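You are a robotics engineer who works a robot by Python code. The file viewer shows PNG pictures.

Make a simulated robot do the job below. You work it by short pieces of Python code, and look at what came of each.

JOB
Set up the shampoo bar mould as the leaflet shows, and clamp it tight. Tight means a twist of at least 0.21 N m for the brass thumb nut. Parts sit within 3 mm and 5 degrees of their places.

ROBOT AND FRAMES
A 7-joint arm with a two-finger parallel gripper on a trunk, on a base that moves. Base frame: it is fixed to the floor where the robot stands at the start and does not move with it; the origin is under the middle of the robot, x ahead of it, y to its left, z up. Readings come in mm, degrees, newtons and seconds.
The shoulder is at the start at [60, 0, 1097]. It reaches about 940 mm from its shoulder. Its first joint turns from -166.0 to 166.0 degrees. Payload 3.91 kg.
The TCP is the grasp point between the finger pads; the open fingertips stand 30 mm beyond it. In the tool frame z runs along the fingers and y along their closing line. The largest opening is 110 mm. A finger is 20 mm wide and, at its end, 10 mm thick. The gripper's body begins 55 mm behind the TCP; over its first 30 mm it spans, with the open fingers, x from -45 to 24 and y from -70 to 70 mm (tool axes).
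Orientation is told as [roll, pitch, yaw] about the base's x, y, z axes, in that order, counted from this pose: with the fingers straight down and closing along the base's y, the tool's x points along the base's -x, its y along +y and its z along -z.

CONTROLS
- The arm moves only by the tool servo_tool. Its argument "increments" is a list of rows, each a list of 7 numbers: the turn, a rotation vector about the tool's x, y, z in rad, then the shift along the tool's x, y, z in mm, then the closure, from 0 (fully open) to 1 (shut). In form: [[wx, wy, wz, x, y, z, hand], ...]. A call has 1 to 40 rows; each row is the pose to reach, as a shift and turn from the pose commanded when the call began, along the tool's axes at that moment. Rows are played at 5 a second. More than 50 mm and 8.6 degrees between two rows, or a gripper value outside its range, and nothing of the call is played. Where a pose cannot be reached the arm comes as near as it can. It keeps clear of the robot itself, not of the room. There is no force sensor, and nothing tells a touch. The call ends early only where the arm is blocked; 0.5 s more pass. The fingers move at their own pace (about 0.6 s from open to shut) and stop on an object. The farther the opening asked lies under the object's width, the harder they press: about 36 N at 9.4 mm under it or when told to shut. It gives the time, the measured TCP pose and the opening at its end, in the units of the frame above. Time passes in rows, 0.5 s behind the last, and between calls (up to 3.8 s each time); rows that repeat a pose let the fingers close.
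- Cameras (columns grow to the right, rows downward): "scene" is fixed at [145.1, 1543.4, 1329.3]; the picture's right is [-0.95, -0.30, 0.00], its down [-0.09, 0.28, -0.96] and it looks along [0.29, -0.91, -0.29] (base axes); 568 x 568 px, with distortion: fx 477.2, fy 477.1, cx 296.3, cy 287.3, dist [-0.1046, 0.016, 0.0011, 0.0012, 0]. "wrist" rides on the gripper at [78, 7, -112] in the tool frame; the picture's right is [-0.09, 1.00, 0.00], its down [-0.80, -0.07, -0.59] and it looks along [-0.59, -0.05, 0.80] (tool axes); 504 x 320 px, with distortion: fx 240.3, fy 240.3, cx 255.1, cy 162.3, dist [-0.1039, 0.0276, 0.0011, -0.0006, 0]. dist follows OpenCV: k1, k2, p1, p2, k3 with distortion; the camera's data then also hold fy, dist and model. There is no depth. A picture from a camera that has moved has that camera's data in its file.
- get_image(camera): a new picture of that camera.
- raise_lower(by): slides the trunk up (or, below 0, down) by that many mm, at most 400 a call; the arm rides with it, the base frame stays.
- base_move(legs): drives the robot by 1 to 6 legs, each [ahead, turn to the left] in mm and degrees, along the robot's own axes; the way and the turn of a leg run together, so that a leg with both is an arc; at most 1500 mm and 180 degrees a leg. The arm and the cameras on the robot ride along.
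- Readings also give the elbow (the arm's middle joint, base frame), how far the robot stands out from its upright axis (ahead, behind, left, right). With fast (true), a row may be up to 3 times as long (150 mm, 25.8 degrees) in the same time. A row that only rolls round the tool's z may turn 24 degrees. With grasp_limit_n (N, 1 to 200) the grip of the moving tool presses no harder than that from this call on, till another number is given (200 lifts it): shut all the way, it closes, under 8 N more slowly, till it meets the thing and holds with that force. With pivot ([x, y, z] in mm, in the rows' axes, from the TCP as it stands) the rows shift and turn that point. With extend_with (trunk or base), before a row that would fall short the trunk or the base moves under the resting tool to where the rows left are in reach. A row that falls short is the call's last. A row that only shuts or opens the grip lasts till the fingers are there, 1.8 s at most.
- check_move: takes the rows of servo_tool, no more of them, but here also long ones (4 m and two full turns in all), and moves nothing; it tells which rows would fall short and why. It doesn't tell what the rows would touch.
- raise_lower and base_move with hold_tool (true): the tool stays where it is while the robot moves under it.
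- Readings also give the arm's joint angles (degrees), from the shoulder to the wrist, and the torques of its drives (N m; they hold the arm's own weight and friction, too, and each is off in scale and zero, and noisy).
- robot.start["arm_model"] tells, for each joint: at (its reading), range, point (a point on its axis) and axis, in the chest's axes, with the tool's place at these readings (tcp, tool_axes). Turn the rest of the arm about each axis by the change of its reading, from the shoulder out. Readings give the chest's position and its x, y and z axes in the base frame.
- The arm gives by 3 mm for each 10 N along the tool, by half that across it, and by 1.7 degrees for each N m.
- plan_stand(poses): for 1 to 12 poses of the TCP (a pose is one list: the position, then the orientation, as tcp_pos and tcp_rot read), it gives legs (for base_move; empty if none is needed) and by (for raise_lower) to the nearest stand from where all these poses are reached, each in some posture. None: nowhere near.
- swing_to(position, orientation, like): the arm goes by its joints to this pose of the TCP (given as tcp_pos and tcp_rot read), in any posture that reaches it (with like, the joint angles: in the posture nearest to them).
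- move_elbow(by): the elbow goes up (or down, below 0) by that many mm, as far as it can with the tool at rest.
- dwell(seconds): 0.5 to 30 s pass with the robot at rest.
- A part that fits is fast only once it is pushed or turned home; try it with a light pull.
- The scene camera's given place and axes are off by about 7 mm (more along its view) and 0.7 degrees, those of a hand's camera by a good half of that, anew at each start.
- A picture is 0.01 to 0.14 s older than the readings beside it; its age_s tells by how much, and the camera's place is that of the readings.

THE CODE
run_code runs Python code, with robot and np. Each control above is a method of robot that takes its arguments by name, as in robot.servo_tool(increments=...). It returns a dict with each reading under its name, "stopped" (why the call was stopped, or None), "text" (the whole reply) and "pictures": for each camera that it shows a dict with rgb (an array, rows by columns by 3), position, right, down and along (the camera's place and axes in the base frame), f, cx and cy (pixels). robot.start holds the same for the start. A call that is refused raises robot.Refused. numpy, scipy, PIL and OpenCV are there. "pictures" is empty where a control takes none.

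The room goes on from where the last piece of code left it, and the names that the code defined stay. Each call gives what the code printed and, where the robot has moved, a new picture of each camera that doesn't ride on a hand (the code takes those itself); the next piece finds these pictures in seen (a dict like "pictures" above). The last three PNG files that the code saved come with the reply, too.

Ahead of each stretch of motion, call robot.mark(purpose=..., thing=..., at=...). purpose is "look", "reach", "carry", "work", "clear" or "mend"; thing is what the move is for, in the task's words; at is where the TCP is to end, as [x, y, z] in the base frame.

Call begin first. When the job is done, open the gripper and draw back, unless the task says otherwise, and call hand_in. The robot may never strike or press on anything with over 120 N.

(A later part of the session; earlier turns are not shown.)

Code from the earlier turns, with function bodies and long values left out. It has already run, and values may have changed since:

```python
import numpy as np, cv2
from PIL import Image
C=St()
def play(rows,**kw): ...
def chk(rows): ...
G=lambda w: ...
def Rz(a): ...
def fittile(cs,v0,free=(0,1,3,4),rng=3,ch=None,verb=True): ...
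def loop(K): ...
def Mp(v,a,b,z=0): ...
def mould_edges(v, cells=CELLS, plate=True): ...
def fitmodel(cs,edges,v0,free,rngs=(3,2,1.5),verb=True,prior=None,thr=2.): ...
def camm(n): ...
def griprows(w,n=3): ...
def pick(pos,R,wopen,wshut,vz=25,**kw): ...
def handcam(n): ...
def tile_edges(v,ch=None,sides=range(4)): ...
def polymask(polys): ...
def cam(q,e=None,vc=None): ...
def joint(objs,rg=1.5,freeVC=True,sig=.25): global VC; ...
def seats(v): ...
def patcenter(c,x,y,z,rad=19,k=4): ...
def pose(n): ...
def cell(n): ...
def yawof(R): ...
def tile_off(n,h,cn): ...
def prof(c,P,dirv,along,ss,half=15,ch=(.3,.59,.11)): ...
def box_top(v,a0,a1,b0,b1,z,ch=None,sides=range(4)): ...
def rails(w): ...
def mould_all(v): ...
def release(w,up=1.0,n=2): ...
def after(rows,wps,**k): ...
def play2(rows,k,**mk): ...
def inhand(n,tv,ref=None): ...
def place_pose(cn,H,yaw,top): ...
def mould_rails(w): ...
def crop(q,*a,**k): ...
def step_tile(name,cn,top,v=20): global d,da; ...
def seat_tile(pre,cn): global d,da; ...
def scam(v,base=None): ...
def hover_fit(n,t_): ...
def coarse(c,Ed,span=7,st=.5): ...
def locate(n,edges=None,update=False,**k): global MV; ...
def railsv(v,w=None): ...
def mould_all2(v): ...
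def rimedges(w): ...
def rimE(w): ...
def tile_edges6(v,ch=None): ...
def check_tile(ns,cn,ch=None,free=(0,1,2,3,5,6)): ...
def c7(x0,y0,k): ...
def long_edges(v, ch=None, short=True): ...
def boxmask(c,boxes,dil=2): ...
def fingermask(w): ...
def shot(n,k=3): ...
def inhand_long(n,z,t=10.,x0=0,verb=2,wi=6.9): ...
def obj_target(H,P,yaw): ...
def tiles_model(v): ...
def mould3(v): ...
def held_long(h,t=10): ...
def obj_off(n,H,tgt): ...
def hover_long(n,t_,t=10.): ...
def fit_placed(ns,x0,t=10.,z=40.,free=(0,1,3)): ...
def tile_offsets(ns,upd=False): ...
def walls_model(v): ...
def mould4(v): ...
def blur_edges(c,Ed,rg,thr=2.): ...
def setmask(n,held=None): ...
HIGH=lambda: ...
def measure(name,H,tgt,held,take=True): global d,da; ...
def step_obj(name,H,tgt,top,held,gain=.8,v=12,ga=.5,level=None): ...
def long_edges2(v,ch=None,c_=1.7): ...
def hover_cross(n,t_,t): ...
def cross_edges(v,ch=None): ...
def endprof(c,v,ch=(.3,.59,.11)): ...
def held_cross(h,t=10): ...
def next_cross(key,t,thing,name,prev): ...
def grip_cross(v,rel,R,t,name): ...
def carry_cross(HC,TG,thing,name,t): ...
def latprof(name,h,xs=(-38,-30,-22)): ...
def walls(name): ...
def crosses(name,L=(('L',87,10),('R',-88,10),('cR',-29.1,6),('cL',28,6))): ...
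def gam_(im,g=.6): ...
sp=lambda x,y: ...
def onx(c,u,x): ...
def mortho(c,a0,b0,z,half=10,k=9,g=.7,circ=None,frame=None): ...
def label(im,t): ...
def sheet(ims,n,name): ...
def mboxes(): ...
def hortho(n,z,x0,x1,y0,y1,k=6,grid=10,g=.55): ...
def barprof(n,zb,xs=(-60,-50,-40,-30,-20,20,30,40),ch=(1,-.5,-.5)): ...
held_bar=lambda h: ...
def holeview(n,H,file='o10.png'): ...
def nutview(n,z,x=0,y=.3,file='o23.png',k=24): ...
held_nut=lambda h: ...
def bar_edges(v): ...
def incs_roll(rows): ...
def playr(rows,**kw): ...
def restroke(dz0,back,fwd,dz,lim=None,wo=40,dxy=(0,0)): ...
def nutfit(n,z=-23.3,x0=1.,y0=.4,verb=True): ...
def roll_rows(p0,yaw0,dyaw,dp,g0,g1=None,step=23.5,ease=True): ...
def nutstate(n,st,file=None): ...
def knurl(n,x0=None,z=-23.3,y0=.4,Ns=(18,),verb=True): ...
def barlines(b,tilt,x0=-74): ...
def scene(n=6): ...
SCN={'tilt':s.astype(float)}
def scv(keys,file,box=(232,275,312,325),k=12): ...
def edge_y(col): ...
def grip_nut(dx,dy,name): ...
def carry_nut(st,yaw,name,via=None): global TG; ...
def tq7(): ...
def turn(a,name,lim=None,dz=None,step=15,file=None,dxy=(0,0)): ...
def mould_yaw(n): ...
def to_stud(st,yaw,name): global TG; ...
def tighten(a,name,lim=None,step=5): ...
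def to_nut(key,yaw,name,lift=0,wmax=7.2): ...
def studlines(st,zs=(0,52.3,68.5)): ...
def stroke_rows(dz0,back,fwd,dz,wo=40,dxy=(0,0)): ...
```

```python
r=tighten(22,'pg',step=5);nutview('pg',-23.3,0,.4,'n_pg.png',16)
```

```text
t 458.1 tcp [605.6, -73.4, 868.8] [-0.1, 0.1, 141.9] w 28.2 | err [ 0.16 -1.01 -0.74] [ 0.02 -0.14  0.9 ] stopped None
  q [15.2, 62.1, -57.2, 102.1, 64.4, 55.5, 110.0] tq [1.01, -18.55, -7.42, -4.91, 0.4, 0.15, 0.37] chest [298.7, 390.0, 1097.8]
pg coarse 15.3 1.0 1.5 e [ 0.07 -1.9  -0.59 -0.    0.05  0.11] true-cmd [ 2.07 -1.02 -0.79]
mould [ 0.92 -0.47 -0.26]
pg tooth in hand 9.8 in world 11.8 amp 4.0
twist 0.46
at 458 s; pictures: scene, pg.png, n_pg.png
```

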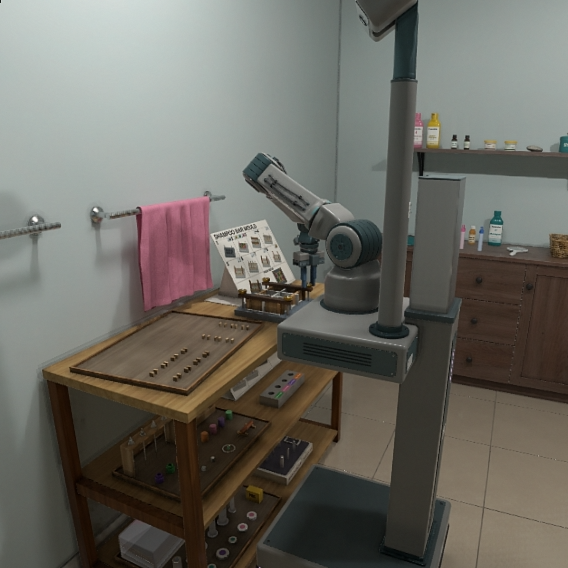

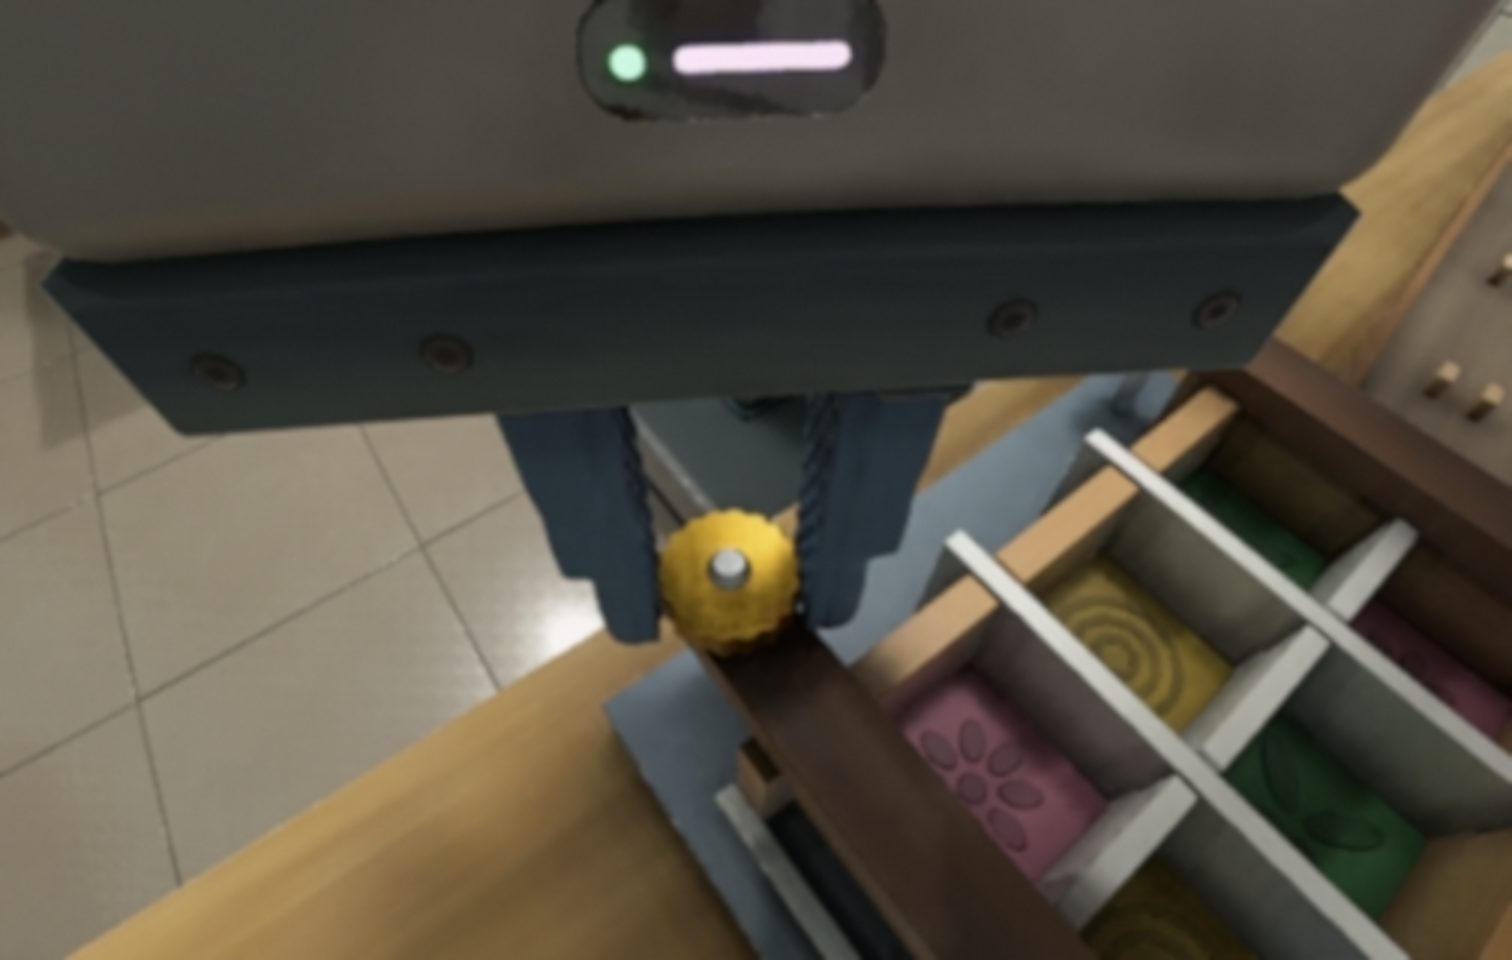

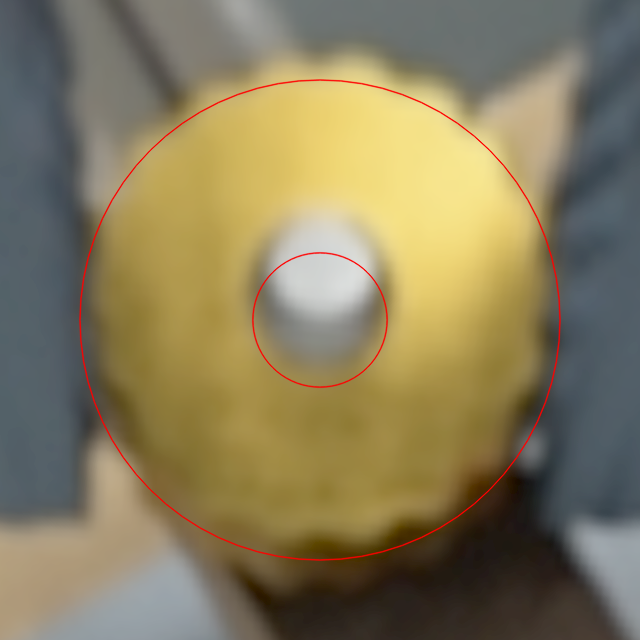

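```python
end=np.array([580.,-50.,1020.])
robot.mark(purpose='clear',thing='brass thumb nut',at=end.tolist())
rows=[(C.p,C.R,G(44))]
rows=after(rows,[(C.p+[0,0,24],None,None,16),(C.p+[-5,5,70],None,G(80),32),(end,None,G(105),36)])
chk(rows);play(rows)
shot('pz');SCN['end']=scene()
Image.fromarray(gam_(SCN['end'].astype('u1'),.8)).crop((200,205,340,335)).resize((1120,1040),Image.BICUBIC).save('sc_end1.png')
```

```text
every row is in reach
t 460.4 tcp [579.5, -51.2, 1020.9] [-0.1, 0.0, 141.2] w 105.0 | err [-0.5 -1.2  0.9] [ 0.08 -0.06  0.2 ] stopped None
  q [7.3, 47.8, -71.4, 105.4, 50.3, 66.2, 115.0] tq [0.96, -14.75, -6.32, -6.08, -0.07, 0.08, -0.01] chest [298.8, 389.9, 1097.7]
at 460 s; pictures: scene, pz.png, sc_end1.png
```

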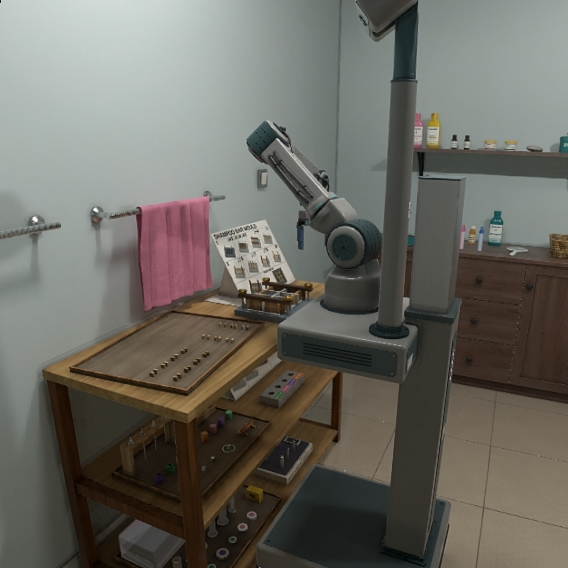

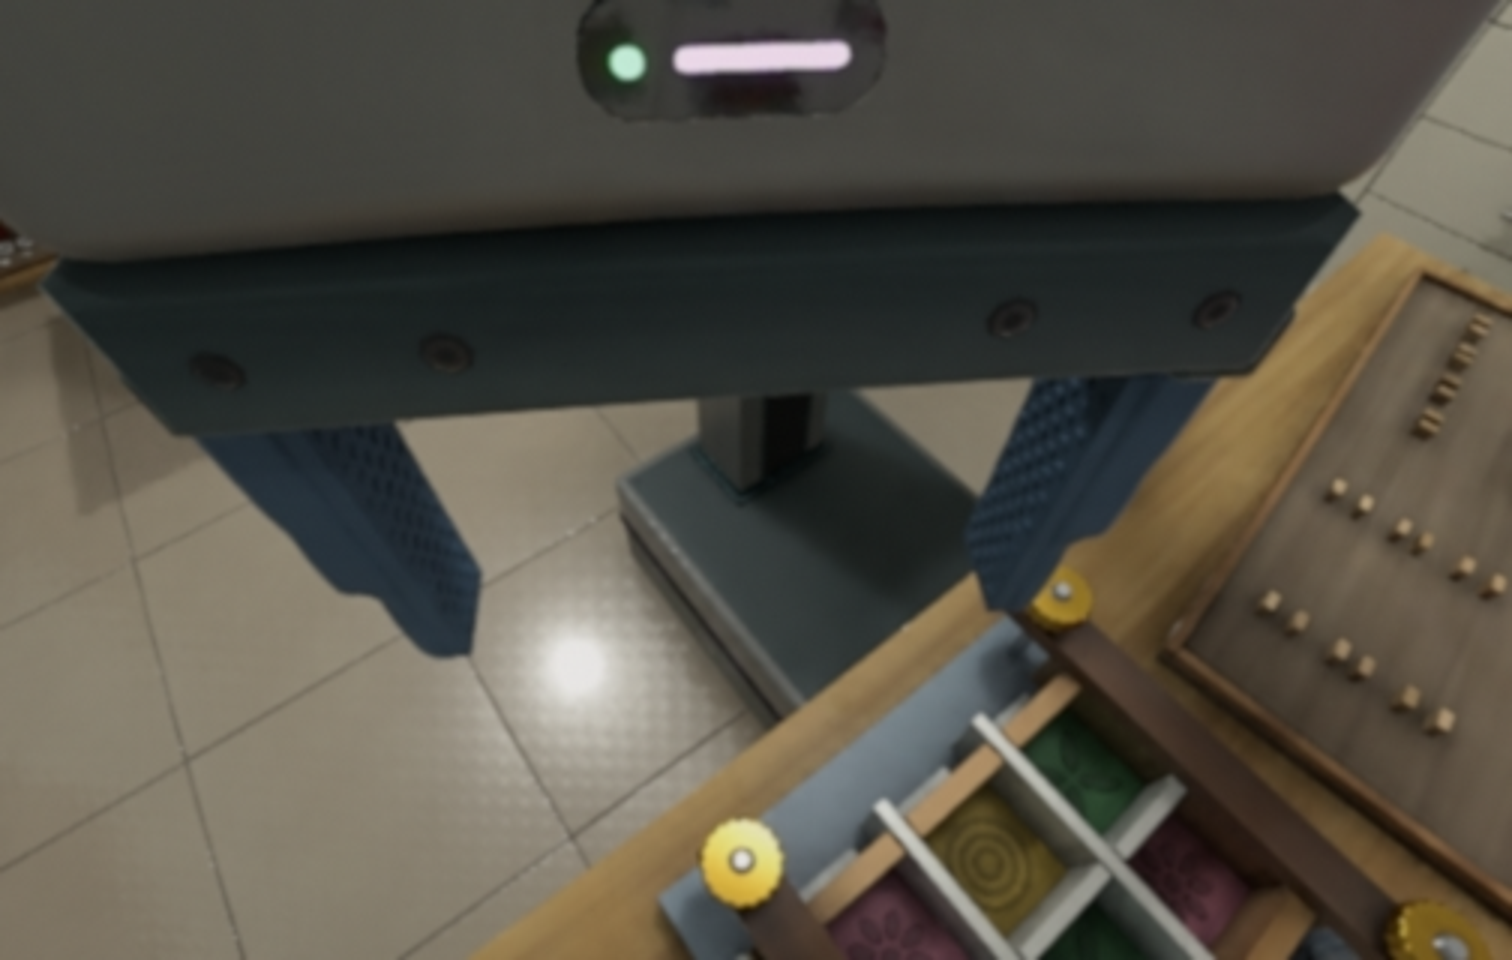

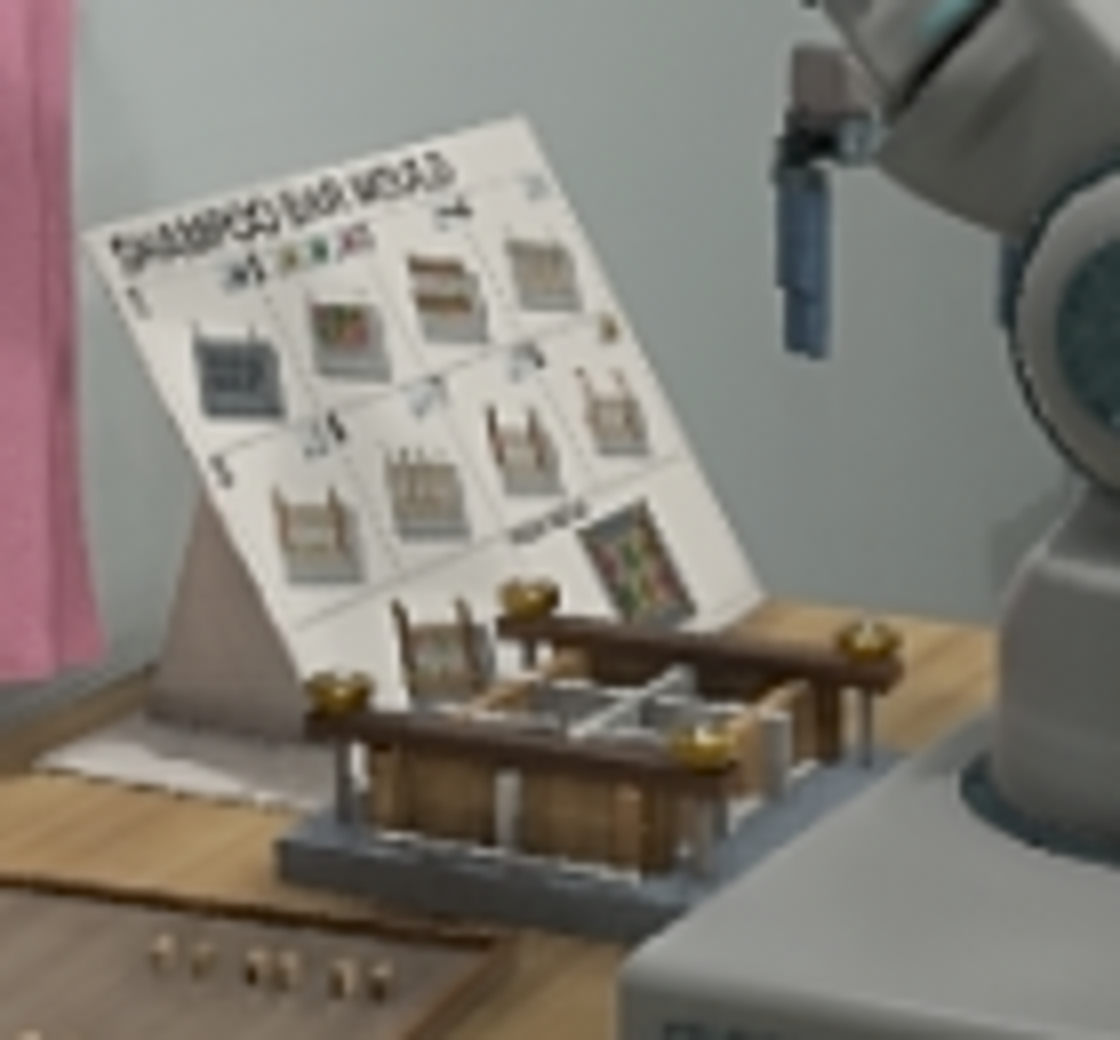

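```python
a=robot.start['pictures']['scene']['rgb'];b=SCN['end'].astype('u1')
box=(20,170,380,568)
Image.fromarray(np.hstack([np.array(Image.fromarray(gam_(x,.8)).crop(box).resize((900,995),Image.BICUBIC)) for x in (a,b)])).save('start_end1.png')
print(C.last['text'])
```

```text
t: 460.4
tcp_pos: [579.5, -51.2, 1020.9]
tcp_rot: [-0.1, 0.0, 141.2]
grip_width: 105.0
joint angles: [7.3, 47.8, -71.4, 105.4, 50.3, 66.2, 115.0]
joint torques: [0.96, -14.75, -6.32, -6.08, -0.07, 0.08, -0.01]
elbow: [630.1, 275.1, 1344.0]
joints allow a turn about the tool's z of: [70.0, -360.0]
trunk travel left (down, up): [-544.0, 66.0]
robot x, y, heading: [302.4, 393.2, -7.2]
stands out: [423.0, 254.0, 263.0, 474.0]
chest position: [298.8, 389.9, 1097.7]
chest axes: [[0.9923, -0.1241, -0.0001], [0.1241, 0.9923, 0.0001], [0.0001, -0.0001, 1.0]]
at 460 s; pictures: start_end1.png
```

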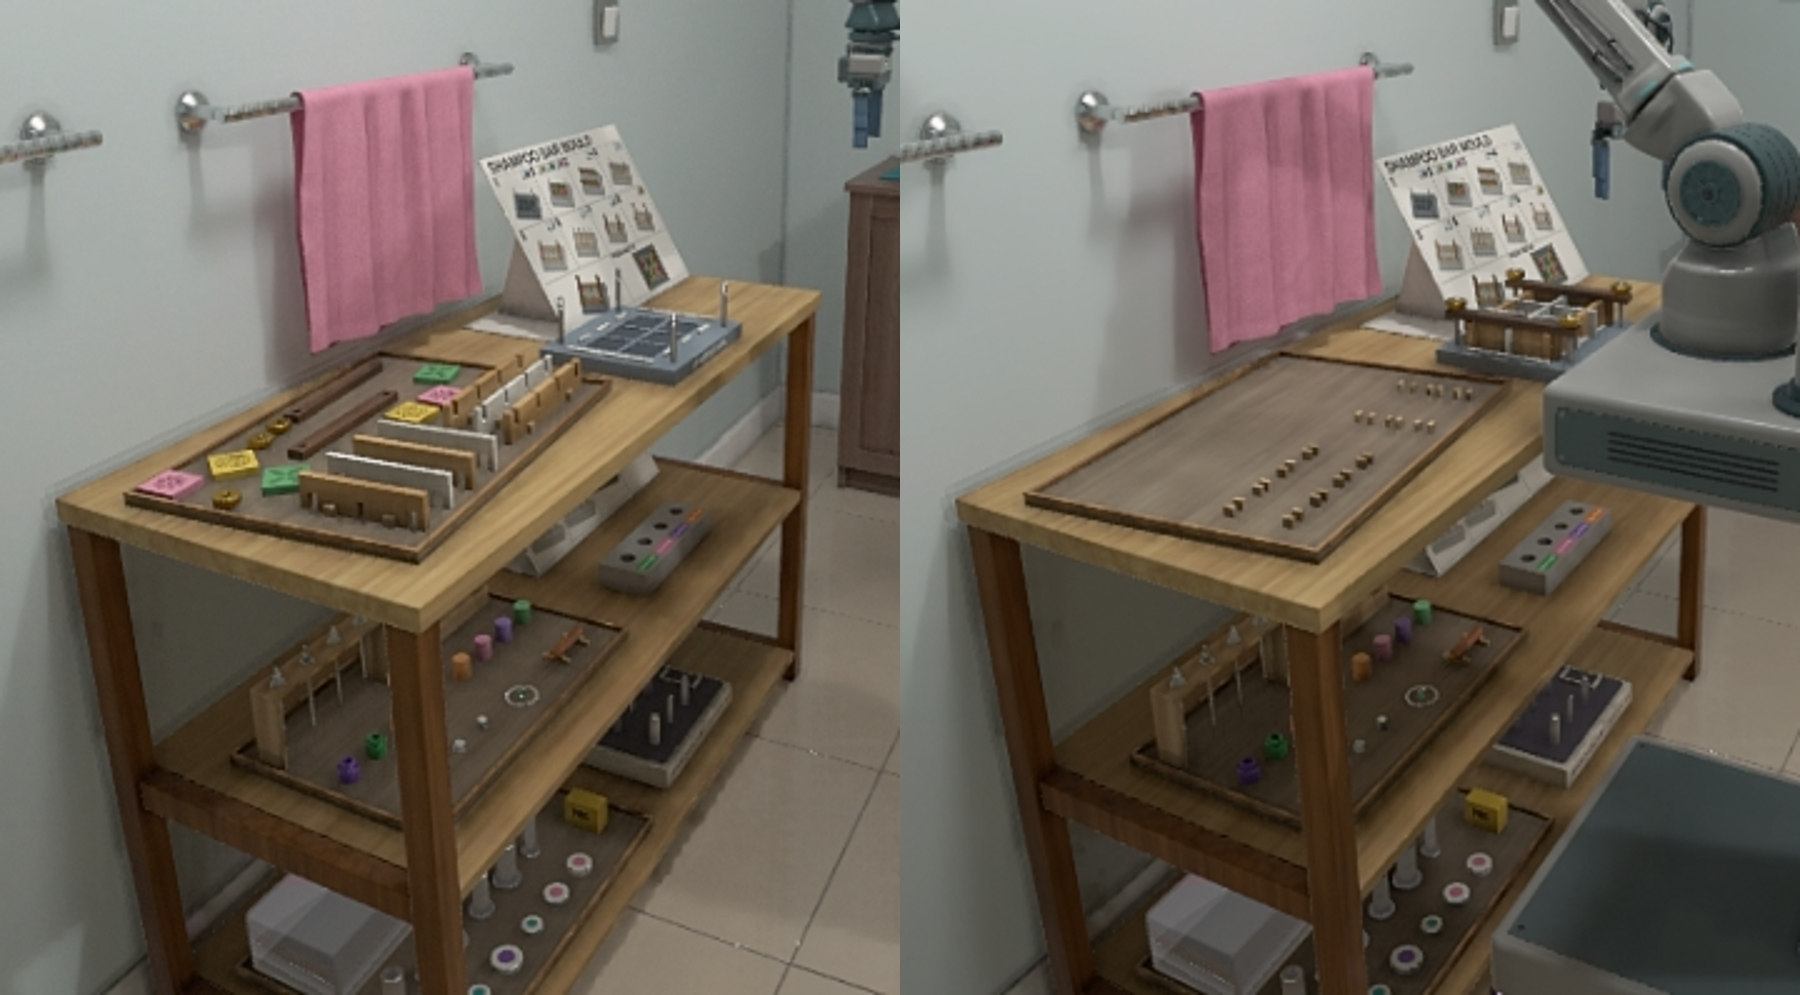

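Request:
hand_in()

```text
Handed in.
```

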